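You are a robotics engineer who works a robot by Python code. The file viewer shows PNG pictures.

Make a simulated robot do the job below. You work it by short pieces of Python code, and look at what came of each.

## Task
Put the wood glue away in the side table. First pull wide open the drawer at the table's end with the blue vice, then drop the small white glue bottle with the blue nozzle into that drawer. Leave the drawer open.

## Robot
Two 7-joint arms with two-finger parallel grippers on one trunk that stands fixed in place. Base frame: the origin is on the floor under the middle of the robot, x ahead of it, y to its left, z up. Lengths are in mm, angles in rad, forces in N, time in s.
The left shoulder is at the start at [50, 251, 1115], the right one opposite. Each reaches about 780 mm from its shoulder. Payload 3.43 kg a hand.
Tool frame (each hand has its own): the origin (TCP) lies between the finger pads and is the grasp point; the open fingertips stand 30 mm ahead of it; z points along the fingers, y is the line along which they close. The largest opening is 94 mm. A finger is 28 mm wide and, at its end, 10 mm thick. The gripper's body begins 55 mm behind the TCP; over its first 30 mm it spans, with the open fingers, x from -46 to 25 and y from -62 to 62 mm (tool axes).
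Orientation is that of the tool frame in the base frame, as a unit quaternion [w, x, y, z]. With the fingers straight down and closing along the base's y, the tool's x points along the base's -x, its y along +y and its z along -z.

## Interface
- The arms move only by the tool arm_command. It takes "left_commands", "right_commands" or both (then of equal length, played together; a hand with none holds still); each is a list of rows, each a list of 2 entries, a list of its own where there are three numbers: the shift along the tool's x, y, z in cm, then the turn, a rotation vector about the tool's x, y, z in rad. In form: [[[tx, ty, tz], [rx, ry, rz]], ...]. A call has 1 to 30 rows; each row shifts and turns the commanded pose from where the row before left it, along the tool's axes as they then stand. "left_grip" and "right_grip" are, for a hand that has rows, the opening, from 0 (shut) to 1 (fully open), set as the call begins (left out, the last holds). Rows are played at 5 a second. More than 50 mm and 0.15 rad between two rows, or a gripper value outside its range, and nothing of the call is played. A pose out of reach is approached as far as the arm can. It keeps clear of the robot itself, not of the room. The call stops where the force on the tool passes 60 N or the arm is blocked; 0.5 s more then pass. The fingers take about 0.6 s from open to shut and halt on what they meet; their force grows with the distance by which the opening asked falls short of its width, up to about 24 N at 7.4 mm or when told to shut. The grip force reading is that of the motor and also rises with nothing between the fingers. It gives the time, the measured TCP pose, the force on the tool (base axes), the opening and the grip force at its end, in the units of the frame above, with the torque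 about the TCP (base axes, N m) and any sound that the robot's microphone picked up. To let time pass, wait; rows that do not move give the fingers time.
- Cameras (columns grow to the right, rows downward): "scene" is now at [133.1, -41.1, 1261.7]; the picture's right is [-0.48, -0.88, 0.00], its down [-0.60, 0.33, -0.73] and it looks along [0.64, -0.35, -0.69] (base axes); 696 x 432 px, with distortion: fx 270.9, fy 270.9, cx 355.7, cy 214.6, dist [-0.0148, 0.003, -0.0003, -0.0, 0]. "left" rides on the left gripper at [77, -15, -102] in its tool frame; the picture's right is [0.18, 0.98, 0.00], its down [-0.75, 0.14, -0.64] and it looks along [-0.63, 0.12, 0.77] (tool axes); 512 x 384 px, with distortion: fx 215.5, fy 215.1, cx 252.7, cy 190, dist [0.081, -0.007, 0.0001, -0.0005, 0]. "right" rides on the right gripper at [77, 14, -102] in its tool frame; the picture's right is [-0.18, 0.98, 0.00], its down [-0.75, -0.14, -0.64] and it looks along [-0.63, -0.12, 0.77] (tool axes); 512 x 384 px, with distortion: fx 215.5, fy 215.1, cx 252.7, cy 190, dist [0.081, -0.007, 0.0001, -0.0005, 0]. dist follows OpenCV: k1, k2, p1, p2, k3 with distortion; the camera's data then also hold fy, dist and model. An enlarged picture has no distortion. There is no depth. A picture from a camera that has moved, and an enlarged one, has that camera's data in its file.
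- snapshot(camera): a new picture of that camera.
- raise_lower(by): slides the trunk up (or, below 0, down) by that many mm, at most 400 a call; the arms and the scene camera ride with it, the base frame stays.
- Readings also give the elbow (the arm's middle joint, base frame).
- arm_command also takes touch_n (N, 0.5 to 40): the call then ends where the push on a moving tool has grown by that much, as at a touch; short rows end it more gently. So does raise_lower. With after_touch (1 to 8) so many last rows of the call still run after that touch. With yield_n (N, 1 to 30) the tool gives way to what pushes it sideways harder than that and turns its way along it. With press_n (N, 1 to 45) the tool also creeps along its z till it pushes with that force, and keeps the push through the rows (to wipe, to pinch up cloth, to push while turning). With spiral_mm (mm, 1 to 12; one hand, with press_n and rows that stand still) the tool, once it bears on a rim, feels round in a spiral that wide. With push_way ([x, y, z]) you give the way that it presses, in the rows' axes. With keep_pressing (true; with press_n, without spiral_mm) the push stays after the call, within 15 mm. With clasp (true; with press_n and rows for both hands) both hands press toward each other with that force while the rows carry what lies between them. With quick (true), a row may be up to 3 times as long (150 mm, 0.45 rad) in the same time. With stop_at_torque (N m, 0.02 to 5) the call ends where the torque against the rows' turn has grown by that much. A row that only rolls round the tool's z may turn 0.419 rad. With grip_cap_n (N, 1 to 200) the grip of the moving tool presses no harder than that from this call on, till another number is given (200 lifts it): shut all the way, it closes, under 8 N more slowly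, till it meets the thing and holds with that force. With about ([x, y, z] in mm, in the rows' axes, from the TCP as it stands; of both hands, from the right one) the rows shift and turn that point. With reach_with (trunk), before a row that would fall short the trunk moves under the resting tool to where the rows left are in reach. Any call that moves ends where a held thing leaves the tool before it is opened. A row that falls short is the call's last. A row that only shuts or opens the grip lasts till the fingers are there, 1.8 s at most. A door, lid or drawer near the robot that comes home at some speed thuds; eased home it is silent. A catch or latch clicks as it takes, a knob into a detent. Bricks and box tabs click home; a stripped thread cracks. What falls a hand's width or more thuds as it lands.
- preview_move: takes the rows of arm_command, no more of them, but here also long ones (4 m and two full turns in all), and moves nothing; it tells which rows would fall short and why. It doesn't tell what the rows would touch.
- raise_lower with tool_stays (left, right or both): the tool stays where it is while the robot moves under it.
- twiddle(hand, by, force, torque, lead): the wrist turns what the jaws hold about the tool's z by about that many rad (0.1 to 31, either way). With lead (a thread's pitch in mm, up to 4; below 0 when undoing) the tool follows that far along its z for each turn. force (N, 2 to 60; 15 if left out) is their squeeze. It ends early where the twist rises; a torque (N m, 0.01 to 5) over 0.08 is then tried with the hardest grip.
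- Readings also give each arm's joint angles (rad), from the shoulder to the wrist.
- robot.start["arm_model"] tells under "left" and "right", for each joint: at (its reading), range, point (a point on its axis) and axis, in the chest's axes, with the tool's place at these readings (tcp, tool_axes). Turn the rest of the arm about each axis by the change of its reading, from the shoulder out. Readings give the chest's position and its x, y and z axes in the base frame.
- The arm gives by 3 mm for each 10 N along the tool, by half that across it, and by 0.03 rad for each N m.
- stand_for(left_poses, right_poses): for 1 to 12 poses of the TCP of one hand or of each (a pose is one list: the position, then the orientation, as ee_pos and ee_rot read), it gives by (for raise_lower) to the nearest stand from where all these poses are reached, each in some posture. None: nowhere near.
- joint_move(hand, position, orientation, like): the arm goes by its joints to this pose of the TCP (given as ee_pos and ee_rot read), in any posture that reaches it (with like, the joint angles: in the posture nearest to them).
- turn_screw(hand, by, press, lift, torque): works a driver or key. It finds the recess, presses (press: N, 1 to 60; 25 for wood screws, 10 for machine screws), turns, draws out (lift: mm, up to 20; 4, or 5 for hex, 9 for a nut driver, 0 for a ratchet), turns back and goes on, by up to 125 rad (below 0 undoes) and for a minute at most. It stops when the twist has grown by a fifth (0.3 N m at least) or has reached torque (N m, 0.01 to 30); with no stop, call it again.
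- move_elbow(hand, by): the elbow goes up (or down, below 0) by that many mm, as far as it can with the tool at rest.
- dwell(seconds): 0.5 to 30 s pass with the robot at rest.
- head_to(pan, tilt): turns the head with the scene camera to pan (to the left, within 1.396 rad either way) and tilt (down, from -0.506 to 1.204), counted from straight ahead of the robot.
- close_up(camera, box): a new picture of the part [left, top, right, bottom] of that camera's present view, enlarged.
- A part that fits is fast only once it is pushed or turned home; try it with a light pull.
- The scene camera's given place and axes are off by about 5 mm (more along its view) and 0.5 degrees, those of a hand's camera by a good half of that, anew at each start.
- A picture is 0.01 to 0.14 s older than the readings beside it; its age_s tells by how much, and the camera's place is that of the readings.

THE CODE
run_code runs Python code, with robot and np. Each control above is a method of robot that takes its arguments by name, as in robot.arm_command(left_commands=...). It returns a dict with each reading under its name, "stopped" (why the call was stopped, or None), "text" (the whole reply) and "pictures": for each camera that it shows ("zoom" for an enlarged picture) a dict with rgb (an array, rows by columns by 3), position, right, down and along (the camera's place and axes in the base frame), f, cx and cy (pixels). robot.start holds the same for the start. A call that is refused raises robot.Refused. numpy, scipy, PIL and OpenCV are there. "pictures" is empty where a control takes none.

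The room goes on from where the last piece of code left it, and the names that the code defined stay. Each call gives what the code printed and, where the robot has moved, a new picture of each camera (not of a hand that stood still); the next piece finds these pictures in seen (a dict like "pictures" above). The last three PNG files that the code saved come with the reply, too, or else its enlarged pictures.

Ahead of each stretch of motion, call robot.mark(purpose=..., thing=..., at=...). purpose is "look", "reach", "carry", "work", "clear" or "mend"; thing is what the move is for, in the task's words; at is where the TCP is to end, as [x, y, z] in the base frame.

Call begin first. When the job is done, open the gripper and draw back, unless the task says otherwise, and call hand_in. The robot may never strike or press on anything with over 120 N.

Request:
begin()

```text
The code runs in /workdir/runs/start0.
time_s: 0.0
left_ee_pos: [342.0, -1.2, 1197.1]
left_ee_rot: [0.0, 0.0, 1.0, -0.001]
left_ft_force: [-0.1, -0.5, 0.2]
left_moment: [0.01, 0.02, 0.0]
left_width: 94.0
left_finger_force: 0.2
left_joint angles: [2.044, 0.08, -1.203, 1.417, -1.122, 2.004, -1.614]
left_elbow: [314.2, 253.6, 1257.3]
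right_ee_pos: [390.8, -416.2, 1199.1]
right_ee_rot: [0.0, 0.0, 1.0, 0.0]
right_ft_force: [0.0, 0.3, -0.4]
right_moment: [0.02, -0.04, 0.02]
right_width: 94.1
right_finger_force: 0.1
right_joint angles: [-0.25, 2.307, 0.517, 1.426, 2.267, -1.805, 0.23]
right_elbow: [121.2, -464.9, 1313.2]
trunk travel left (down, up): [-330.0, 102.0]
chest position: [0.2, 0.7, 1114.6]
chest axes: [[1.0, 0.0, 0.0], [0.0, 1.0, 0.0], [0.0, 0.0, 1.0]]
head pan, tilt: [-0.503, 0.756]
at 0 s; pictures: scene, right, left
```

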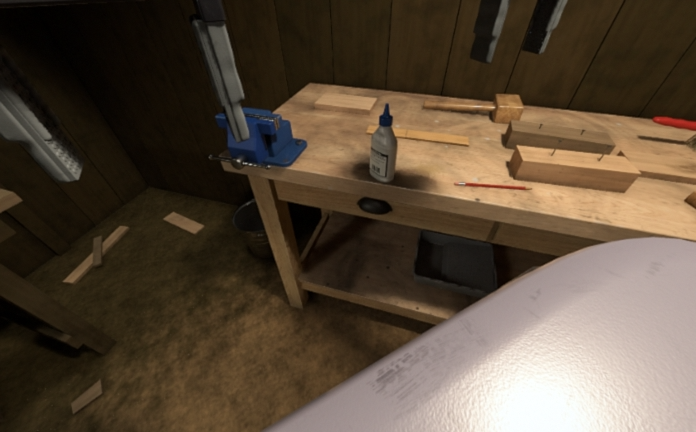

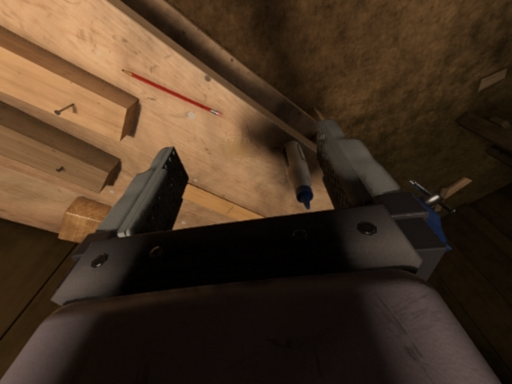

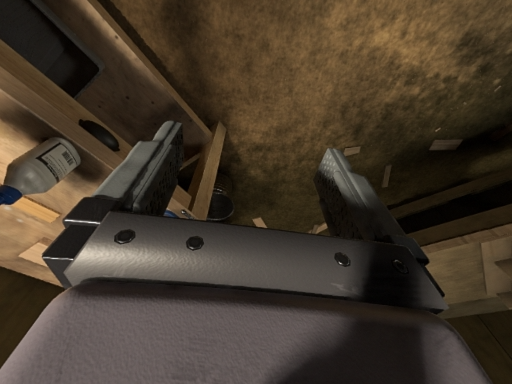

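```python
import json
print({k:(v if k not in('pictures',) else None) for k,v in robot.start.items() if k!='text'})
for c,p in robot.start['pictures'].items():
    print(c,{k:v for k,v in p.items() if k!='rgb'})
z1=robot.close_up(camera='scene',box=[320,90,460,230])
z2=robot.close_up(camera='left',box=[0,90,160,210])
z3=robot.close_up(camera='right',box=[240,100,400,220])
for z in (z1,z2,z3):
    print({k:v for k,v in z['pictures']['zoom'].items() if k!='rgb'}, z['pictures']['zoom']['rgb'].shape)
```

```text
{'stopped': None, 'time_s': 0.0, 'left_ee_pos': [342.0, -1.2, 1197.1], 'left_ee_rot': [0.0, 0.0, 1.0, -0.001], 'left_ft_force': [-0.1, -0.5, 0.2], 'left_moment': [0.01, 0.02, 0.0], 'left_width': 94.0, 'left_finger_force': 0.2, 'left_joint angles': [2.044, 0.08, -1.203, 1.417, -1.122, 2.004, -1.614], 'left_elbow': [314.2, 253.6, 1257.3], 'right_ee_pos': [390.8, -416.2, 1199.1], 'right_ee_rot': [0.0, 0.0, 1.0, 0.0], 'right_ft_force': [0.0, 0.3, -0.4], 'right_moment': [0.02, -0.04, 0.02], 'right_width': 94.1, 'right_finger_force': 0.1, 'right_joint angles': [-0.25, 2.307, 0.517, 1.426, 2.267, -1.805, 0.23], 'right_elbow': [121.2, -464.9, 1313.2], 'trunk travel left (down, up)': [-330.0, 102.0], 'chest position': [0.2, 0.7, 1114.6], 'chest axes': [[1.0, 0.0, 0.0], [0.0, 1.0, 0.0], [0.0, 0.0, 1.0]], 'head pan, tilt': [-0.503, 0.756], 'pictures': None, 'arm_model': {'left': {'at': [2.04308, 0.08081, -1.20201, 1.41668, -1.12225, 2.00381, -1.61373], 'range': [[-1.15192, 2.96706], [-0.40143, 2.56563], [-2.56563, 2.56563], [0.03491, 2.51327], [-2.86234, 2.86234], [-2.00713, 2.00713], [-3.00197, 3.00197]], 'point': [[50.0, 186.7, 0.0], [50.0, 251.1, 0.0], [129.2, 258.3, 40.5], [312.2, 256.6, 142.1], [333.8, 177.5, 188.7], [341.7, 0.0, 271.1], [341.7, -0.1, 216.1]], 'axis': [[0.0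, -1.0, 0.0], [-0.455, 0.0, 0.8905], [-0.8876, -0.0807, -0.4535], [0.4503, -0.3592, -0.8174], [-0.0405, 0.9063, -0.4206], [0.999, 0.0447, 0.0001], [-0.0002, 0.0011, 1.0]], 'slides': [False, False, False, False, False, False, False], 'tcp': [341.7, -0.2, 81.1], 'tool_axes': [[-1.0, -0.0018, -0.0002], [-0.0018, 1.0, -0.0011], [0.0002, -0.0011, -1.0]]}, 'right': {'at': [-0.24976, 2.30767, 0.51697, 1.42593, 2.26771, -1.80519, 0.23003], 'range': [[-1.15192, 2.96706], [-0.40143, 2.56563], [-2.56563, 2.56563], [0.03491, 2.51327], [-2.86234, 2.86234], [-2.00713, 2.00713], [-3.00197, 3.00197]], 'point': [[50.0, -186.7, 0.0], [50.0, -251.1, 0.0], [64.8, -317.3, 58.1], [118.1, -464.9, 196.6], [205.9, -460.1, 230.5], [391.4, -416.7, 276.0], [391.4, -416.7, 221.0]], 'axis': [[0.0, -1.0, 0.0], [-0.969, 0.0, 0.2471], [0.166, -0.7406, 0.6511], [-0.3197, 0.5841, 0.746], [0.947, 0.2217, 0.2323], [0.228, -0.9737, -0.0003], [0.0, 0.0003, -1.0]], 'slides': [False, False, False, False, False, False, False], 'tcp': [391.4, -416.6, 86.0], 'tool_axes': [[-1.0, 0.0001, 0.0], [0.0001, 1.0, 0.0003], [0.0, 0.0003, -1.0]]}}}
scene {'position': array([ 133.1,  -41.1, 1261.7]), 'right': array([-0.4815, -0.8765,  0.    ]), 'down': array([-0.6005,  0.3299, -0.7284]), 'along': array([ 0.6384, -0.3507, -0.6852]), 'f': 270.9, 'cx': 355.7, 'cy': 214.6, 'fy': 270.9, 'dist': array([-0.0148,  0.003 , -0.0003, -0.    ,  0.    ]), 'model': 'radial', 'age_s': 0.03}
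right {'position': array([ 314.8, -401.6, 1301.9]), 'right': array([1.853e-01, 9.827e-01, 4.000e-04]), 'down': array([ 0.7528, -0.1423,  0.6427]), 'along': array([ 0.6316, -0.1189, -0.7661]), 'f': 215.5, 'cx': 252.7, 'cy': 190.0, 'fy': 215.1, 'dist': array([ 0.081 , -0.007 ,  0.0001, -0.0005,  0.    ]), 'model': 'radial', 'age_s': 0.021}
left {'position': array([ 265.1,  -15.4, 1297.1]), 'right': array([-0.1851,  0.9828, -0.0012]), 'down': array([0.7535, 0.1428, 0.6418]), 'along': array([ 0.6309,  0.1179, -0.7669]), 'f': 215.5, 'cx': 252.7, 'cy': 190.0, 'fy': 215.1, 'dist': array([ 0.081 , -0.007 ,  0.0001, -0.0005,  0.    ]), 'model': 'radial', 'age_s': 0.031}
{'position': array([ 133.1,  -41.1, 1261.7]), 'right': array([-0.4815, -0.8765,  0.    ]), 'down': array([-0.6005,  0.3299, -0.7284]), 'along': array([ 0.6384, -0.3507, -0.6852]), 'f': 836.4, 'cx': 241.3, 'cy': 386.3, 'age_s': 0.03} (434, 696, 3)
{'position': array([ 265.1,  -15.4, 1297.1]), 'right': array([-0.1851,  0.9828, -0.0012]), 'down': array([0.7535, 0.1428, 0.6418]), 'along': array([ 0.6309,  0.1179, -0.7669]), 'f': 707.2, 'cx': 784.9, 'cy': 319.3, 'age_s': 0.031} (384, 512, 3)
{'position': array([ 314.8, -401.6, 1301.9]), 'right': array([1.853e-01, 9.827e-01, 4.000e-04]), 'down': array([ 0.7528, -0.1423,  0.6427]), 'along': array([ 0.6316, -0.1189, -0.7661]), 'f': 695.8, 'cx': 46.5, 'cy': 286.9, 'age_s': 0.021} (384, 512, 3)
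at 0 s; pictures: 002_zoom.png, 003_zoom.png, 004_zoom.png
```

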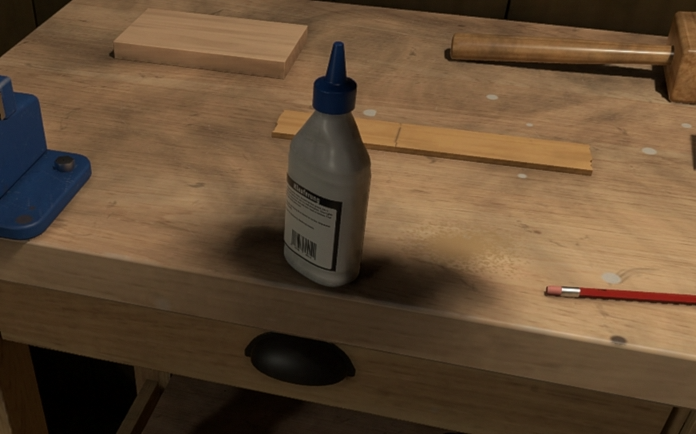

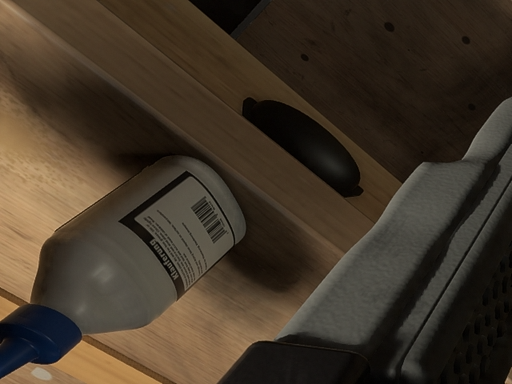

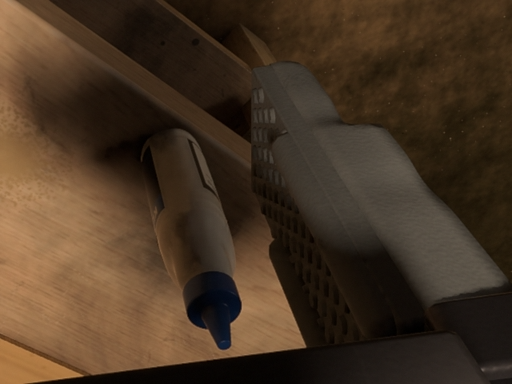

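```python
import cv2
from PIL import Image
from scipy.spatial.transform import Rotation as Rot
def ray(p,u,v):
    if 'dist' in p and p.get('dist') is not None:
        K=np.array([[p['f'],0,p['cx']],[0,p.get('fy',p['f']),p['cy']],[0,0,1]])
        x,y=cv2.undistortPointsIter(np.array([[[u,v]]],float),K,np.array(p['dist'],float),None,None,(cv2.TERM_CRITERIA_COUNT|cv2.TERM_CRITERIA_EPS,50,1e-9))[0,0]
    else:
        x=(u-p['cx'])/p['f']; y=(v-p['cy'])/p['f']
    d=x*np.array(p['right'])+y*np.array(p['down'])+np.array(p['along'])
    return np.array(p['position'],float), d/np.linalg.norm(d)
def tri(*rs):
    A=np.zeros((3,3));b=np.zeros(3)
    for o,d in rs:
        M=np.eye(3)-np.outer(d,d);A+=M;b+=M@o
    X=np.linalg.solve(A,b)
    return X.round(1),[round(float(np.linalg.norm(np.cross(X-o,d))),1) for o,d in rs]
def onz(r,z):
    o,d=r; return (o+d*(z-o[2])/d[2]).round(1)
def proj(p,X):
    X=np.atleast_2d(X)-np.array(p['position'])
    x=X@p['right']/(X@p['along']); y=X@p['down']/(X@p['along'])
    if p.get('dist') is not None:
        k1,k2,p1,p2,k3=p['dist']; r2=x*x+y*y; s=1+k1*r2+k2*r2*r2
        x,y=x*s+2*p1*x*y+p2*(r2+2*x*x), y*s+p1*(r2+2*y*y)+2*p2*x*y
    return np.stack([p['f']*x+p['cx'],p.get('fy',p['f'])*y+p['cy']],-1)
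Z1,Z2,Z3=[z['pictures']['zoom'] for z in (z1,z2,z3)]
S0=robot.start['pictures']
print('tip',tri(ray(Z1,338,43),ray(Z3,224,346)))
print('handle L ear',tri(ray(Z1,246,351),ray(Z2,360,194)))
print('handle R ear',tri(ray(Z1,355,373),ray(Z2,245,100)))
def bright(p,name,g=0.55,scale=1):
    im=(255*(p['rgb']/255.)**g).astype(np.uint8)
    I=Image.fromarray(im)
    if scale!=1: I=I.resize((int(I.width*scale),int(I.height*scale)),Image.LANCZOS)
    I.save(name)
Z4=robot.close_up(camera='scene',box=[325,175,425,237])['pictures']['zoom']
Z5=robot.close_up(camera='left',box=[60,105,140,165])['pictures']['zoom']
Z6=robot.close_up(camera='scene',box=[190,80,540,300])['pictures']['zoom']
bright(Z4,'a.png');bright(Z5,'b.png');bright(Z6,'c.png',0.7)
```

```text
tip (array([ 578.5, -358.5, 1052.1]), [2.2, 2.2])
handle L ear (array([ 634.4, -319.4,  764.3]), [2.2, 2.2])
handle R ear (array([ 563.1, -390.9,  763.7]), [1.2, 1.2])
at 0 s; pictures: a.png, b.png, c.png
```

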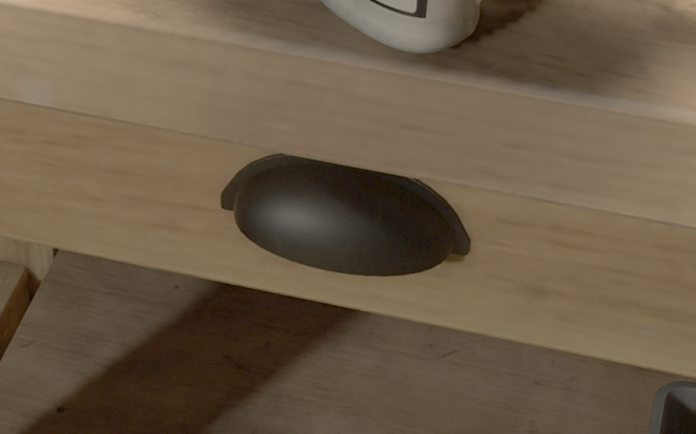

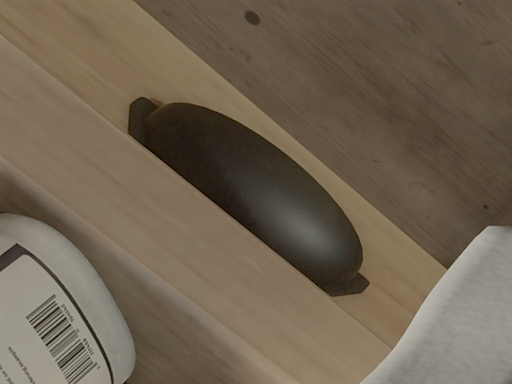

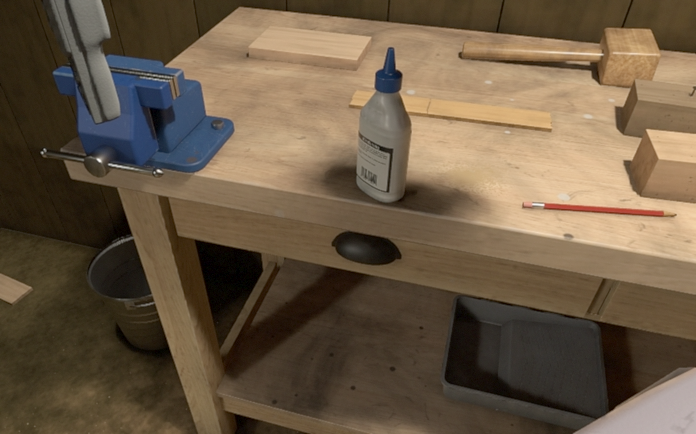

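```python
Z7=robot.close_up(camera='right',box=[100,0,340,180])['pictures']['zoom']
Z8=robot.close_up(camera='left',box=[0,0,240,180])['pictures']['zoom']
Z9=robot.close_up(camera='scene',box=[420,160,560,247])['pictures']['zoom']
bright(Z7,'a.png',0.6,1.5);bright(Z8,'b.png',0.6,1.5);bright(Z9,'c.png',0.7)
```

```text
at 0 s; pictures: a.png, b.png, c.png
```

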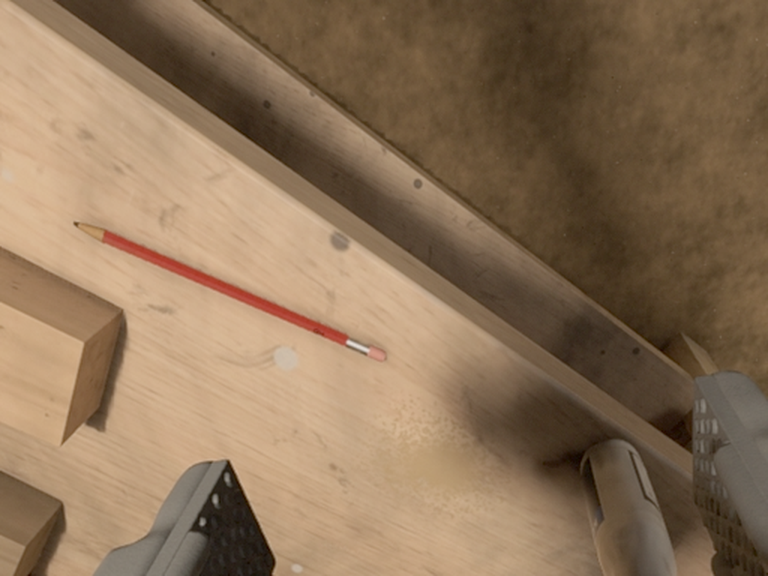

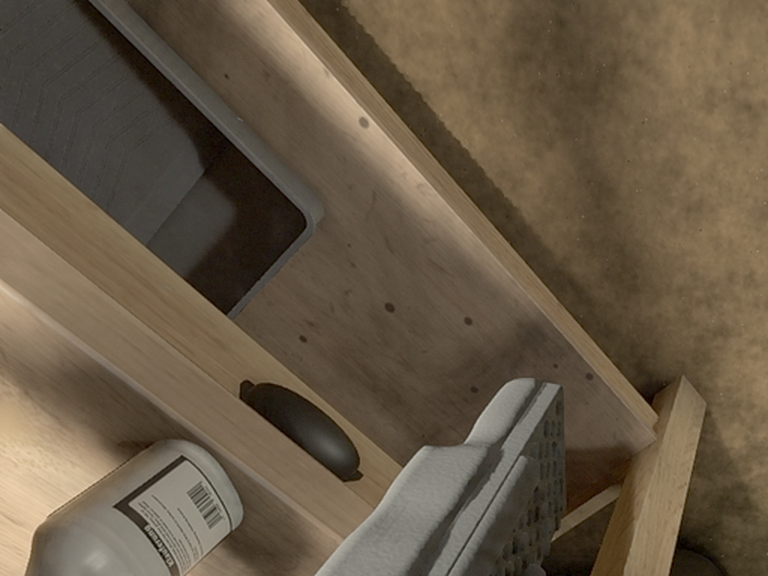

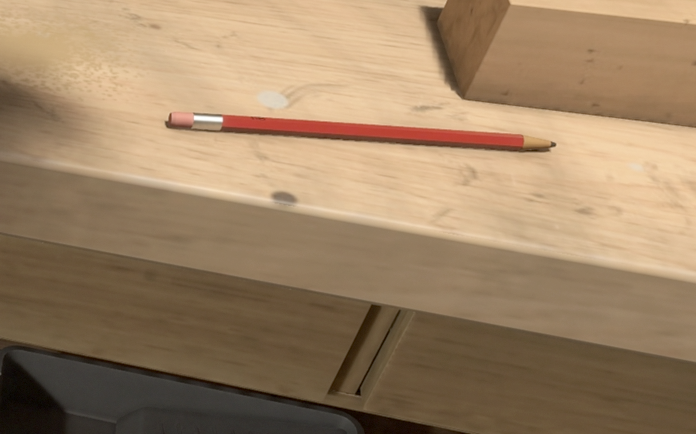

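```python
print('knot',tri(ray(Z9,284,198),ray(Z7,340/1.5,241/1.5)))
print('spot',tri(ray(Z9,273,99),ray(Z7,286/1.5,358/1.5)))
print('pencil tip',tri(ray(Z9,555,144),ray(Z7,75/1.5,224/1.5)))
print('eraser',tri(ray(Z9,170,119),ray(Z7,385/1.5,356/1.5)))
def plane(p,a,b):
    o,d1=ray(p,*a);o,d2=ray(p,*b);n=np.cross(d1,d2);n/=np.linalg.norm(n);return n,n@o
def line2(P1,P2):
    d=np.cross(P1[0],P2[0]);d/=np.linalg.norm(d)
    X=np.linalg.solve(np.array([P1[0],P2[0],d]),[P1[1],P2[1],d@np.array([599,-355,764])])
    return X.round(1),d.round(4)
# top's lower edge
ps=plane(Z1,(0,279),(696,403)); pl=plane(Z8,(0,209/1.5),(372/1.5,510/1.5)); pr=plane(Z7,(47/1.5,0),(691/1.5,452/1.5))
print('lower edge',line2(ps,pl),line2(ps,pr),line2(pl,pr))
print('ears',tri(ray(Z4,221,207),ray(Z5,368,283)),tri(ray(Z4,467,254),ray(Z5,139,97)))
```

```text
knot (array([ 399.7, -495.5,  879.3]), [3.2, 3.2])
spot (array([ 455.7, -548. ,  879.3]), [3.2, 3.2])
pencil tip (array([ 364.6, -630.3,  883.8]), [3.1, 3.1])
eraser (array([ 464.5, -488.1,  882.9]), [3.2, 3.2])
lower edge (array([ 551.1, -299.2,  860.7]), array([-0.7293, -0.6833,  0.0332])) (array([ 565.2, -320.6,  839.8]), array([-0.7068, -0.7074,  0.0056])) (array([ 566.1, -322.9,  831.1]), array([0.7047, 0.7095, 0.0057]))
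ears (array([ 631.9, -317. ,  762.3]), [1.8, 1.8]) (array([ 560.6, -388.2,  763.2]), [1.0, 1.0])
at 0 s; pictures: none, as the robot has not moved
```

```python
U=np.array([1,1,0])/2**.5; N=np.array([-1,1,0])/2**.5; UP=np.array([0,0,1.])
def T(X): X=np.array(X,float); return np.array([X@U,X@N,X[2]]).round(1)
def B(a,o,z): return a*U+o*N+z*UP
def ono(r,o_):
    o,d=r; return T(o+d*(o_-o@N)/(d@N))
print('drawer bottom', [ono(ray(Z6,*p),-672) for p in [(178,236),(586,316),(170,198),(603,280)]])
print('drawer bottom L', [ono(ray(Z8,p[0]/1.5,p[1]/1.5),-672) for p in [(0,124),(403,468)]])
print('top edge', [T(onz(ray(Z7,p[0]/1.5,p[1]/1.5),879)) for p in [(12,0),(400,272),(691,480)]])
print('top edge s', [T(onz(ray(Z9,*p),879)) for p in [(0,160),(690,280)]])
print('table corners',[T(onz(ray(Z6,*p),879)) for p in [(63,147),(240,7),(680,42)]])
# dome outline
out4=[(235,215),(240,232),(255,246),(280,259),(310,268),(345,274),(380,276),(410,274),(435,266),(450,254),(455,240)]
out5=[(150,114),(163,104),(180,102),(205,107),(240,122),(280,148),(315,180),(345,214),(360,242),(363,260),(358,273)]
print([T(onz(ray(Z4,*p),763)) for p in out4])
print([T(onz(ray(Z5,*p),763)) for p in out5])
print('flange top',[ono(ray(Z4,*p),-671) for p in [(222,195),(240,172),(260,159),(280,154),(415,179),(440,195),(460,220),(470,243)]])
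print('dome top',[ono(ray(Z4,*p),-669) for p in [(236,200),(248,180),(270,168),(300,164),(350,170),(400,188),(430,206),(450,228)]])
Z10=robot.close_up(camera='scene',box=[350,190,400,221])['pictures']['zoom']
bright(Z10,'a.png',0.4)
Z11=robot.close_up(camera='right',box=[260,135,360,215])['pictures']['zoom']
bright(Z11,'b.png',0.5,1.5)
Z12=robot.close_up(camera='scene',box=[330,100,440,188])['pictures']['zoom']
bright(Z12,'c.png',0.6,1.5)
```

```text
drawer bottom [array([ 473.2, -672. ,  722.6]), array([-133.8, -672. ,  725.2]), array([ 470.3, -672. ,  796.7]), array([-132.7, -672. ,  793. ])]
drawer bottom L [array([ -70.8, -672. ,  720.9]), array([ 243.5, -672. ,  717.4])]
top edge [array([-239.9, -625.9,  879. ]), array([ -35.8, -627.5,  879. ]), array([ 194.6, -631.4,  879. ])]
top edge s [array([  59.8, -626.6,  879. ]), array([-225.4, -626.2,  879. ])]
table corners [array([ 598.8, -640.5,  879. ]), array([  596.7, -1251.4,   879. ]), array([ -290.3, -1298.6,   879. ])]
[array([ 214.8, -669.2,  763. ]), array([ 210.2, -659.9,  763. ]), array([ 202.4, -653.6,  763. ]), array([ 190.9, -649.1,  763. ]), array([ 178.4, -647.4,  763. ]), array([ 164.6, -647.9,  763. ]), array([ 151.3, -650.5,  763. ]), array([ 140.5, -654.9,  763. ]), array([ 132.1, -662. ,  763. ]), array([ 127.8, -670.5,  763. ]), array([ 127.5, -679. ,  763. ])]
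[array([ 128.8, -673.2,  763. ]), array([ 129.4, -665. ,  763. ]), array([ 132.7, -658.7,  763. ]), array([ 139.5, -652.4,  763. ]), array([ 150.8, -646.8,  763. ]), array([ 166.2, -643.6,  763. ]), array([ 182.4, -644.4,  763. ]), array([ 198.4, -647.9,  763. ]), array([ 209.7, -654.1,  763. ]), array([ 215.6, -660.5,  763. ]), array([ 218.2, -667.8,  763. ])]
flange top [array([ 220.8, -671. ,  770.6]), array([ 213.5, -671. ,  784.3]), array([ 205.5, -671. ,  792.8]), array([ 197.6, -671. ,  797.1]), array([ 144.4, -671. ,  797.1]), array([ 134.3, -671. ,  791.5]), array([ 125.6, -671. ,  780.9]), array([ 120.6, -671. ,  770.2])]
dome top [array([ 214.5, -669. ,  771.2]), array([ 209.7, -669. ,  782.7]), array([ 200.9, -669. ,  790.9]), array([ 189. , -669. ,  795.7]), array([ 169.3, -669. ,  797.3]), array([ 149.5, -669. ,  793. ]), array([ 137.4, -669. ,  786.8]), array([ 128.8, -669. ,  777.7])]
at 0 s; pictures: a.png, b.png, c.png
```

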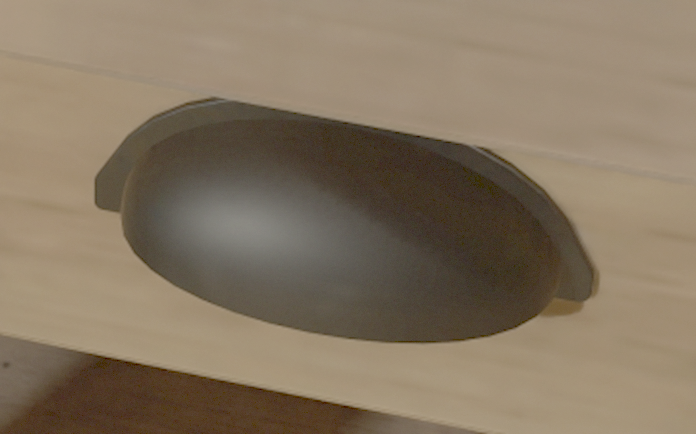

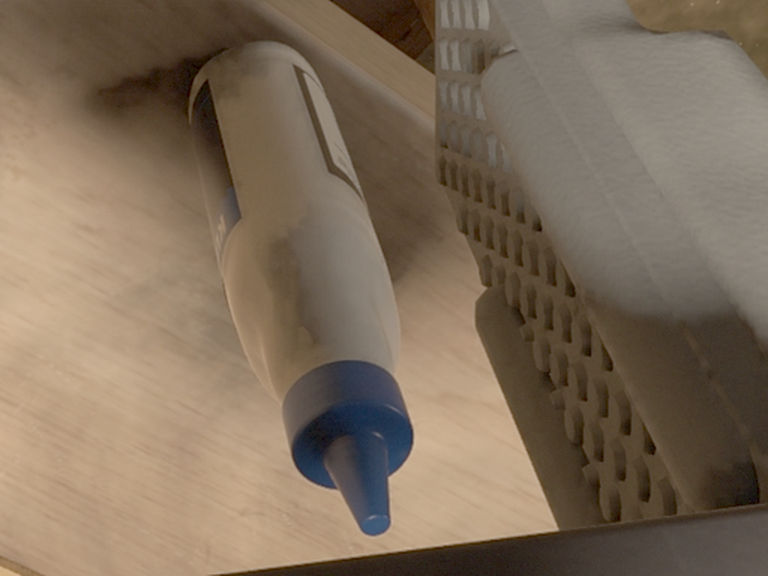

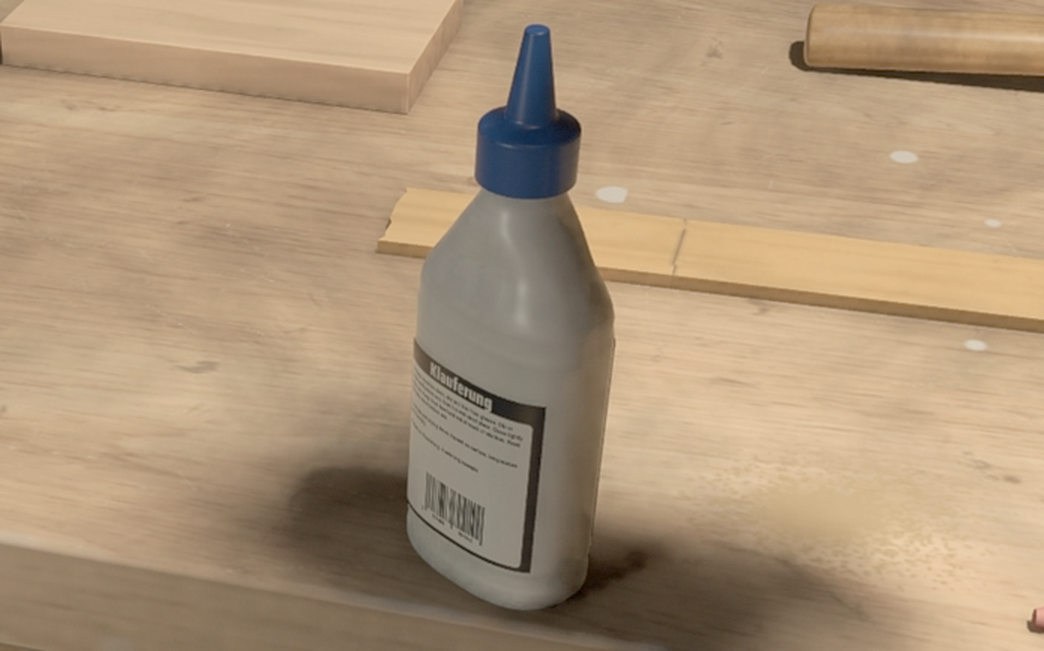

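```python
AM=robot.start['arm_model']['right']
def fk(q,chest_z=1114.6,M=AM):
    R=np.eye(3);t=np.zeros(3);pts=[]
    for i in range(7):
        p=np.array(M['point'][i]);ax=np.array(M['axis'][i]);ax=ax/np.linalg.norm(ax)
        pts.append(R@p+t)
        Ri=Rot.from_rotvec(ax*(q[i]-M['at'][i])).as_matrix()
        t=R@(p-Ri@p)+t;R=R@Ri
    off=np.array([0,0,chest_z])
    return R@np.array(M['tcp'])+t+off,R@np.array(M['tool_axes']).T,np.array(pts)+off
def quat(R):
    x,y,z,w=Rot.from_matrix(R).as_quat();return [float(w),float(x),float(y),float(z)]
def Rq(q): return Rot.from_quat([q[1],q[2],q[3],q[0]]).as_matrix()
def Rgrip(pitch,yaw=0,side=1):
    # z toward the drawer, pitched up; tool x (camera side) = side*U
    h=-N*np.cos(yaw)+U*np.sin(yaw); s=U*np.cos(yaw)+N*np.sin(yaw)
    z=h*np.cos(pitch)+UP*np.sin(pitch); x=side*s; y=np.cross(z,x)
    return np.stack([x,y,z],1)
for side in (1,-1):
  for pitch in (0,15,30,45):
    R=Rgrip(np.radians(pitch),0,side)
    out=[]
    for pull in (100,200,250,300,350,400):
        poses=[list(map(float,B(172,-662+s,778)-30*R[:,2]))+quat(R) for s in np.linspace(0,pull,4)]
        r=robot.stand_for(right_poses=poses)
        out.append(r.get('by'))
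    print(side,pitch,out)
print(r)
```

```text
1 0 [-200.0, -300.0, None, None, None, None]
1 15 [-300.0, -100.0, -100.0, None, None, None]
1 30 [-200.0, None, -200.0, None, None, None]
1 45 [-200.0, -200.0, -300.0, None, None, None]
-1 0 [-100.0, -100.0, -100.0, -200.0, None, None]
-1 15 [-200.0, -200.0, -200.0, -200.0, None, None]
-1 30 [-200.0, -200.0, -200.0, -200.0, -200.0, None]
-1 45 [-300.0, -300.0, -300.0, -300.0, -200.0, None]
{'stopped': None, 'text': 'by: None', 'by': None, 'pictures': {}}
at 0 s; pictures: scene
```

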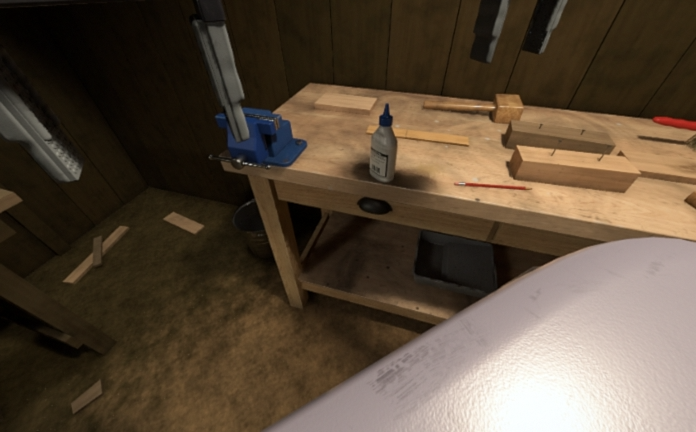

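```python
RNG=np.array(AM['range'])
P_=np.array(AM['point']);AX_=np.array(AM['axis']);AX_/=np.linalg.norm(AX_,axis=1)[:,None];AT_=np.array(AM['at'])
def rod(a,t):
    K=np.array([[0,-a[2],a[1]],[a[2],0,-a[0]],[-a[1],a[0],0]]);return np.eye(3)+np.sin(t)*K+(1-np.cos(t))*K@K
TA_=Rot.from_matrix(np.array(AM['tool_axes']).T).as_matrix();TCP_=np.array(AM['tcp'])
def fkj(q,cz):
    R=np.eye(3);t=np.array([0,0,cz],float);pts=[];axs=[]
    for i in range(7):
        pts.append(R@P_[i]+t);axs.append(R@AX_[i])
        Ri=rod(AX_[i],q[i]-AT_[i]);t=R@(P_[i]-Ri@P_[i])+t;R=R@Ri
    p=R@TCP_+t;pts=np.array(pts);axs=np.array(axs)
    J=np.vstack([np.cross(axs,p-pts).T/300,axs.T])
    return p,R@TA_,pts,J
def ik(p,R,cz,q0,it=60,margin=0.0):
    q=np.array(q0,float)
    for k in range(it):
        pp,RR,pts,J=fkj(q,cz)
        e=np.r_[(p-pp)/300,Rot.from_matrix(R@RR.T).as_rotvec()]
        if np.linalg.norm(e)<1e-3: return q,pts
        dq=J.T@np.linalg.solve(J@J.T+1e-3*np.eye(6),e)
        sat=((q<=RNG[:,0]+margin+1e-9)&(dq<0))|((q>=RNG[:,1]-margin-1e-9)&(dq>0))
        if sat.any():
            J=J.copy();J[:,sat]=0;dq=J.T@np.linalg.solve(J@J.T+1e-3*np.eye(6),e)
        m=np.abs(dq).max()
        if m>0.5:dq*=0.5/m
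        q=np.clip(q+dq,RNG[:,0]+margin,RNG[:,1]-margin)
    return None,None
rng=np.random.default_rng(0)
def swivel(pts):
    S,E,W=pts[1],pts[3],pts[5];n=(W-S)/np.linalg.norm(W-S)
    r=-UP-(-UP@n)*n;r/=np.linalg.norm(r);e=E-S
    return np.degrees(np.arctan2(e@np.cross(n,r),e@r))
def sols(p,R,cz,n=40):
    out=[]
    for i in range(n):
        q,pts=ik(p,R,cz,rng.uniform(RNG[:,0],RNG[:,1]))
        if q is not None: out.append((swivel(pts),q,pts))
    return sorted(out,key=lambda x:x[0])
np.set_printoptions(suppress=True,linewidth=200,precision=3)
import time;t0=time.time()
for pitch,cz in((25,915),):
  for s in (0,200,330):
    R=Rgrip(np.radians(pitch),0,-1);p=B(172,-662+s,778)-30*R[:,2]
    print('pitch',pitch,'s',s,'wrist',T(p-190*R[:,2]),(p-190*R[:,2]).round())
    for sw,q,pts in sols(p,R,cz,30): print('  ',round(sw),q.round(2),'elbowT',T(pts[3]),'base',pts[3].round())
print(time.time()-t0)
```

```text
pitch 25 s 0 wrist [ 172.  -462.6  685. ] [ 449. -205.  685.]
   -68 [ 0.8   0.58 -1.19  1.46 -1.05 -1.65  0.13] elbowT [-111.3 -452.   739.2] base [ 241. -398.  739.]
   5 [ 0.33 -0.1  -0.04  1.46 -2.05 -0.81  0.11] elbowT [ -40.3 -272.   640.9] base [ 164. -221.  641.]
   17 [ 0.33 -0.23  0.11  1.46  0.87  0.7  -2.93] elbowT [ -16.3 -247.1  646.7] base [ 163. -186.  647.]
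   19 [ 0.33 -0.26  0.14  1.46  0.82  0.68 -2.9 ] elbowT [ -10.6 -242.   648.8] base [ 164. -179.  649.]
   20 [ 0.34 -0.27  0.16  1.46  0.8   0.67 -2.89] elbowT [  -8.7 -240.2  649.6] base [ 164. -176.  650.]
   26 [ 0.35 -0.33  0.24  1.46  0.66  0.63 -2.8 ] elbowT [   4.3 -229.5  655.7] base [ 165. -159.  656.]
   30 [ 0.36 -0.37  0.29  1.46 -2.59 -0.6   0.4 ] elbowT [  13.5 -222.6  660.7] base [ 167. -148.  661.]
   30 [ 0.36 -0.38  0.3   1.46 -2.6  -0.6   0.41] elbowT [  14.4 -221.8  661.2] base [ 167. -147.  661.]
   31 [ 0.37 -0.39  0.31  1.46 -2.62 -0.59  0.43] elbowT [  16.4 -220.4  662.4] base [ 167. -144.  662.]
   31 [ 0.37 -0.39  0.31  1.46  0.52  0.59 -2.71] elbowT [  16.5 -220.4  662.5] base [ 167. -144.  662.]
   32 [ 0.37 -0.4   0.33  1.46 -2.66 -0.59  0.45] elbowT [  19.1 -218.6  664.1] base [ 168. -141.  664.]
   32 [ 0.37 -0.4   0.33  1.46  0.48  0.59 -2.69] elbowT [  19.3 -218.5  664.3] base [ 168. -141.  664.]
pitch 25 s 200 wrist [ 172.  -262.6  685. ] [307. -64. 685.]
   -51 [ 0.61  0.36 -1.31  1.81  1.74  2.01  2.85] elbowT [ -85.2 -393.5  684.5] base [ 218. -339.  684.]
   -43 [ 0.51  0.33 -1.19  1.81 -1.49 -1.9  -0.3 ] elbowT [ -94.3 -372.4  667.5] base [ 197. -330.  667.]
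   -43 [ 0.51  0.33 -1.19  1.81 -1.49 -1.9  -0.3 ] elbowT [ -94.6 -371.8  667.1] base [ 196. -330.  667.]
   -43 [ 0.5   0.33 -1.18  1.81 -1.5  -1.89 -0.3 ] elbowT [ -95.1 -370.3  665.9] base [ 195. -329.  666.]
   -37 [ 0.43  0.29 -1.1   1.81  1.58  1.81  2.83] elbowT [-100.6 -352.5  654.7] base [ 178. -320.  655.]
   -26 [ 0.29  0.22 -0.94  1.81  1.47  1.66  2.84] elbowT [-107.7 -315.2  636.9] base [ 147. -299.  637.]
   11 [-0.04 -0.16 -0.51  1.81  1.04  1.16  3.  ] elbowT [ -96.2 -176.2  622.5] base [  57. -193.  623.]
   11 [-0.04 -0.16 -0.51  1.81  1.04  1.16  3.  ] elbowT [ -96.2 -176.2  622.5] base [  57. -193.  623.]
   12 [-0.04 -0.17 -0.51  1.81  1.04  1.16  3.  ] elbowT [ -96.2 -175.9  622.6] base [  56. -192.  623.]
   26 [-0.12 -0.34 -0.37  1.81 -2.31 -1.   -0.01] elbowT [ -78.2 -127.1  636.5] base [  35. -145.  637.]
   30 [-0.15 -0.4  -0.33  1.81 -2.39 -0.96  0.05] elbowT [ -70.9 -112.2  643.4] base [  29. -129.  643.]
   30 [-0.15 -0.4  -0.33  1.81 -2.39 -0.96  0.05] elbowT [ -70.8 -112.1  643.4] base [  29. -129.  643.]
   31 [-0.15 -0.4  -0.33  1.81 -2.4  -0.96  0.05] elbowT [ -70.6 -111.5  643.7] base [  29. -129.  644.]
pitch 25 s 330 wrist [ 172.  -132.6  685. ] [215.  28. 685.]
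   -27 [ 0.37  0.07 -1.34  1.79 -1.81 -2.01 -0.51] elbowT [ -63.6 -292.8  638.5] base [ 162. -252.  639.]
   -27 [ 0.37  0.07 -1.34  1.79 -1.81 -2.   -0.51] elbowT [ -63.6 -292.7  638.5] base [ 162. -252.  638.]
   -27 [ 0.37  0.07 -1.33  1.79 -1.81 -2.   -0.51] elbowT [ -63.8 -292.4  638.3] base [ 162. -252.  638.]
   -26 [ 0.36  0.07 -1.33  1.79 -1.82 -2.   -0.51] elbowT [ -64.5 -291.2  637.8] base [ 160. -252.  638.]
   -24 [ 0.33  0.06 -1.3   1.79 -1.83 -1.97 -0.5 ] elbowT [ -68.3 -284.6  635. ] base [ 153. -250.  635.]
   -24 [ 0.33  0.06 -1.3   1.79 -1.84 -1.96 -0.5 ] elbowT [ -68.8 -283.5  634.6] base [ 152. -249.  635.]
   -22 [ 0.3   0.05 -1.28  1.79 -1.86 -1.94 -0.49] elbowT [ -72.2 -277.2  632.2] base [ 145. -247.  632.]
   -1 [ 0.05 -0.06 -1.05  1.79  1.09  1.68  2.76] elbowT [ -99.3 -206.5  619.8] base [  76. -216.  620.]
   5 [-0.02 -0.1  -0.98  1.79 -2.11 -1.6  -0.34] elbowT [-104.6 -183.8  620.5] base [  56. -204.  620.]
   28 [-0.26 -0.3  -0.77  1.79  0.76  1.35  3.  ] elbowT [-111.4  -99.   641. ] base [  -9. -149.  641.]
   38 [-0.36 -0.4  -0.69  1.79 -2.52 -1.26 -0.03] elbowT [-107.6  -66.3  657.5] base [ -29. -123.  657.]
   38 [-0.36 -0.4  -0.69  1.79 -2.52 -1.26 -0.03] elbowT [-107.6  -66.3  657.5] base [ -29. -123.  657.]
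   38 [-0.36 -0.4  -0.69  1.79 -2.52 -1.26 -0.03] elbowT [-107.6  -66.3  657.5] base [ -29. -123.  657.]
   38 [-0.36 -0.4  -0.69  1.79 -2.52 -1.26 -0.03] elbowT [-107.6  -66.3  657.5] base [ -29. -123.  657.]
   38 [-0.36 -0.4  -0.69  1.79 -2.52 -1.26 -0.03] elbowT [-107.6  -66.3  657.5] base [ -29. -123.  657.]
0.7278738021850586
at 0 s; pictures: none, as the robot has not moved
```

```python
from scipy.spatial.transform import Slerp
def rows_from(p0,R0,poses):
    rows=[];p=np.array(p0,float);R=R0
    for pp,RR in poses:
        rows.append([list(map(float,R.T@(pp-p)/10)),list(map(float,Rot.from_matrix(R.T@RR).as_rotvec()))]);p=pp;R=RR
    return rows
def bez(P,n):
    from math import comb
    P=np.array(P);k=len(P)-1
    return [sum(comb(k,i)*t**i*(1-t)**(k-i)*P[i] for i in range(k+1)) for t in np.linspace(0,1,n+1)[1:]]
def slerp(R0,R1,ts): return list(Slerp([0,1],Rot.from_matrix([R0,R1]))(np.clip(ts,0,1)).as_matrix())
p0=np.array(robot.start['right_ee_pos']);R0=Rq(robot.start['right_ee_rot']);q0=np.array(robot.start['right_joint angles'])
for side in (-1,1):
    R=Rgrip(np.radians(28),0,side)
    pre=B(172,-590,750+200)-30*R[:,2]; g=B(172,-662,778+200)-30*R[:,2]
    n=18
    poses=list(zip(bez([p0,B(80,-500,1100),pre],n),slerp(R0,R,np.linspace(0,1,n+1)[1:])))
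    poses+=[(g,R)]+[(g+N*s,R) for s in (50,100,150,200,250,280,310,340,370,400)]
    print(side,robot.preview_move(right_commands=rows_from(p0,R0,poses))['text'])
    for like in ([0.3,0,-0.3,1.5,-2.0,-1.0,0.1 if side<0 else 3],[0.3,0,-0.3,1.5,1.1,1.0,0.1 if side>0 else 3]):
        q,pts=ik(pre,R,1114.6,like)
        if q is None: print('none');continue
        print(' target',q.round(2),swivel(pts))
        for t in np.linspace(0,1,9):
            pp,RR,pts,_=fkj(q0+(q-q0)*t,1114.6)
            d=(pre-p0)/np.linalg.norm(pre-p0)
            print('    ',round(t,2),'tcp',T(pp),'wrist',T(pts[5]),'elbow',T(pts[3]),'dev',round(np.linalg.norm(np.cross(pp-p0,d))))
```

```text
-1 right hand would fall short: row 11, 12, 13, 14, 15, 16, 17, 18, 19, 20, 21, 22, 23, 24, 25, 26, 27, 28, 29 (row 11: joint 2, 6 at its end (1 is at the shoulder); short by 4.0 mm and 0.017 rad; no clear posture reaches the last pose from here; it does with the tool turned by [-0.367, -0.367, 0.0] rad about the base axes; with reach_with the robot looks for a place from which the rows are in reach)
 target [ 0.19 -0.01 -0.29  1.52 -2.01 -1.07  0.11] -3.021726048487986
     0.0 tcp [ -17.9 -571.5 1200.4] wrist [ -18.  -571.6 1390.4] elbow [-245.3 -412.3 1311. ] dev 1
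     0.12 tcp [-123.1 -677.3 1136.7] wrist [-103.5 -630.7 1319.8] elbow [-298.3 -431.6 1244.2] dev 162
     0.25 tcp [-216.9 -741.8 1055.9] wrist [-161.3 -665.1 1220.6] elbow [-330.9 -438.6 1163.8] dev 299
     0.38 tcp [-272.4 -771.1  970.9] wrist [-182.2 -673.8 1106.9] elbow [-339.5 -433.6 1077.5] dev 395
     0.5 tcp [-272.7 -776.4  896. ] wrist [-162.8 -657.1  995. ] elbow [-323.  -417.   993.6] dev 437
     0.62 tcp [-213.  -763.6  844.2] wrist [-106.4 -617.1  901.5] elbow [-283.5 -389.9  920.4] dev 415
     0.75 tcp [-102.1 -728.9  827.9] wrist [ -22.2 -556.9  840.3] elbow [-225.4 -353.5  865. ] dev 329
     0.88 tcp [  37.3 -663.6  857.4] wrist [  76.1 -481.3  820.9] elbow [-155.5 -309.4  832.6] dev 185
     1.0 tcp [ 172.  -563.5  935.9] wrist [ 172.  -395.7  846.8] elbow [ -81.7 -259.6  826.2] dev 0
none
1 right hand would fall short: row 10, 11, 13, 14, 15, 16, 17, 18, 19, 20, 21, 22, 23, 24, 25, 26, 27, 28, 29 (row 10: joint 4 at its end (1 is at the shoulder); short by 8.0 mm and 0.07 rad; no clear posture reaches the last pose from here; with reach_with the robot looks for a place from which the rows are in reach)
none
 target [ 0.19 -0.02 -0.28  1.52  1.12  1.06  0.11] -2.1100536832241614
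     0.0 tcp [ -17.9 -571.5 1200.4] wrist [ -18.  -571.6 1390.4] elbow [-245.3 -412.3 1311. ] dev 1
     0.12 tcp [ -36.8 -656.5 1143.7] wrist [-103.7 -630.7 1319.7] elbow [-298.5 -431.7 1243.9] dev 99
     0.25 tcp [ -50.  -723.9 1078.2] wrist [-161.6 -665.2 1220.4] elbow [-331.1 -438.7 1163.1] dev 183
     0.38 tcp [ -48.7 -765.7 1007.7] wrist [-182.6 -673.8 1106.4] elbow [-339.5 -433.4 1076.4] dev 241
     0.5 tcp [ -26.  -777.7  942.6] wrist [-163.2 -657.   994.4] elbow [-322.8 -416.5  992.3] dev 263
     0.62 tcp [  18.2 -759.8  895.9] wrist [-106.8 -616.8  900.9] elbow [-282.9 -388.8  919. ] dev 245
     0.75 tcp [  75.5 -714.8  878.3] wrist [ -22.4 -556.6  839.7] elbow [-224.5 -351.9  863.8] dev 188
     0.88 tcp [ 131.7 -647.4  893.4] wrist [  76.  -481.   820.5] elbow [-154.2 -307.2  831.8] dev 102
     1.0 tcp [ 172.  -563.5  935.9] wrist [ 172.  -395.8  846.7] elbow [ -80.3 -256.9  826.1] dev 0
at 0 s; pictures: scene
```

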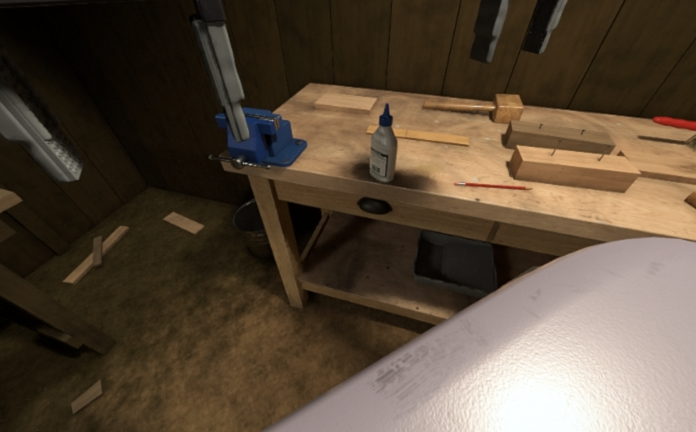

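```python
for side in (1,-1):
  for pitch in (15,30,40):
    R=Rgrip(np.radians(pitch),0,side)
    print(side,pitch,[(s,robot.stand_for(right_poses=[list(map(float,B(172,-662+s,778)-30*R[:,2]))+quat(R)])['by']) for s in (260,290,320,340,360,380)])
HS=[((0,50,20),18),((0,-50,20),18),((0,52,-25),22),((0,-52,-25),22),((-10,35,-75),42),((-10,-35,-75),42),((77,14,-102),35),((0,0,-130),55),((0,0,-190),58)]
def spheres(q,cz):
    p,R,pts,_=fkj(q,cz)
    S=[(p+R@np.array(c),r) for c,r in HS]
    S+=[(pts[3]+(pts[5]-pts[3])*t,58) for t in (0,.25,.5,.75)]
    S+=[(pts[1]+(pts[3]-pts[1])*t,62) for t in (.33,.66)]
    return S,p,R,pts
def dbox(X,lo,hi):
    X=np.array([X@U,X@N,X[2]]);d=np.maximum(np.array(lo)-X,X-np.array(hi))
    return np.linalg.norm(np.maximum(d,0))+min(d.max(),0)
def dseg(X,A,Bb):
    A=np.array(A,float);Bb=np.array(Bb,float);t=np.clip((X-A)@(Bb-A)/((Bb-A)@(Bb-A)),0,1);return np.linalg.norm(X-A-t*(Bb-A))
def clear(q,cz):
    S,p,R,pts=spheres(q,cz);dz=cz-1114.6
    c={}
    c['table']=min(dbox(X,(-1500,-1300,720),(600,-627,880))-r for X,r in S)
    c['things']=min(dbox(X,(-1500,-1300,720),(-90,-700,980))-r for X,r in S)
    c['bottle']=min(dseg(X,(578,-358,880),(578,-358,1025))-35-r for X,r in S)
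    c['left']=min(dseg(X,(342,-1,1220+dz),(342,-1,1390+dz))-85-r for X,r in S)
    c['trunk']=min(dseg(X,(20,0,300),(20,0,1260+dz))-130-r for X,r in S[:-2])
    return c
from scipy.optimize import minimize
Rg=Rgrip(np.radians(28),0,1); pre=B(172,-590,750+200)-30*Rg[:,2]
def cost(qm,verbose=False):
    ts=np.linspace(0,1,9);ps=[];pen=0
    for t in ts:
        q=q0+(qm-q0)*t;c=clear(q,1114.6);p,R,pts,_=fkj(q,1114.6);ps.append(p)
        pen+=sum(max(0,(70 if k!='trunk' else 20)-v)**2 for k,v in c.items())*0.2
        if verbose: print(round(t,2),T(p),'z',T(R[:,2]*100),'elbow',T(pts[3]),{k:round(v) for k,v in c.items()})
    ps=np.array(ps);L=np.linalg.norm(np.diff(ps,axis=0),axis=1).sum()
    dev=max(dseg(x,ps[0],ps[-1]) for x in ps)
    ang=Rot.from_matrix(R.T@Rg).magnitude()
    rem=np.linalg.norm(ps[-1]-pre)
    if verbose: print('L',L,'dev',dev,'rem',rem,'ang',ang,'swivel',swivel(pts))
    return L+1.2*rem+80*ang+pen+max(0,dev-150)**2*0.2+1.0*abs(swivel(pts))
bnds=[(-1,2.8),(-0.2,1.0),(-2.3,2.3),(0.4,2.35),(-2.6,2.6),(0.5,1.8),(-2.8,2.8)]
res=[]
for i in range(4):
    x0=np.array([0.5,0.3,-0.3,2.0,1.2,1.0,0.1])+rng.normal(0,0.2,7)
    r=minimize(cost,x0,method='SLSQP',bounds=bnds,options=dict(maxiter=60));res.append((r.fun,r.x));print(round(r.fun),r.x.round(2))
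qm=min(res,key=lambda x:x[0])[1];cost(qm,True)
```

```text
1 15 [(260, -100.0), (290, None), (320, None), (340, None), (360, None), (380, None)]
1 30 [(260, -100.0), (290, -100.0), (320, None), (340, None), (360, None), (380, None)]
1 40 [(260, -200.0), (290, -100.0), (320, -200.0), (340, None), (360, None), (380, None)]
-1 15 [(260, -100.0), (290, -100.0), (320, -100.0), (340, -200.0), (360, None), (380, None)]
-1 30 [(260, -100.0), (290, -100.0), (320, -100.0), (340, -200.0), (360, None), (380, None)]
-1 40 [(260, -200.0), (290, -200.0), (320, -200.0), (340, -200.0), (360, -200.0), (380, None)]
478 [ 0.19  0.05  0.24  2.16  2.38  0.5  -1.17]
478 [ 0.19  0.05  0.24  2.16  2.38  0.5  -1.17]
478 [ 0.19  0.05  0.24  2.16  2.38  0.5  -1.17]
478 [ 0.19  0.05  0.24  2.16  2.38  0.5  -1.17]
0.0 [ -17.9 -571.5 1200.4] z [   0.    0. -100.] elbow [-245.3 -412.3 1311. ] {'table': 283, 'things': 206, 'bottle': 190, 'left': 258, 'trunk': 290}
0.12 [  -8.1 -599.5 1156.5] z [ 39.8   3.5 -91.7] elbow [-297.2 -430.5 1247.4] {'table': 227, 'things': 151, 'bottle': 154, 'left': 285, 'trunk': 332}
0.25 [  12.9 -616.8 1129.4] z [ 73.5   3.3 -67.8] elbow [-330.  -437.8 1170.8] {'table': 197, 'things': 140, 'bottle': 108, 'left': 291, 'trunk': 358}
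0.38 [  35.  -628.2 1120.3] z [ 94.4  -2.4 -32.8] elbow [-340.6 -434.1 1088.2] {'table': 188, 'things': 127, 'bottle': 76, 'left': 292, 'trunk': 362}
0.5 [  49.6 -637.2 1123.7] z [ 98.8 -14.4   5.4] elbow [-327.8 -420.2 1006.8] {'table': 149, 'things': 103, 'bottle': 68, 'left': 294, 'trunk': 343}
0.62 [  52.8 -645.2 1130.1] z [ 86.9 -32.1  37.6] elbow [-293.  -396.6  934.2] {'table': 115, 'things': 82, 'bottle': 77, 'left': 303, 'trunk': 302}
0.75 [  46.7 -651.1 1129.3] z [ 63.5 -53.4  55.9] elbow [-239.9 -364.4  876.9] {'table': 105, 'things': 91, 'bottle': 81, 'left': 299, 'trunk': 245}
0.88 [  38.8 -651.2 1114.8] z [ 36.8 -74.6  55.5] elbow [-174.2 -324.8  839.9] {'table': 117, 'things': 96, 'bottle': 69, 'left': 273, 'trunk': 175}
1.0 [  39.  -640.3 1086.7] z [ 16.  -91.4  37.3] elbow [-102.7 -279.3  826.4] {'table': 111, 'things': 119, 'bottle': 68, 'left': 239, 'trunk': 102}
L 201.33722476815888 dev 37.4751599222741 rem 215.25044198992924 ang 0.20550799759012134 swivel 2.8212882023245216e-07
at 0 s; pictures: scene
```

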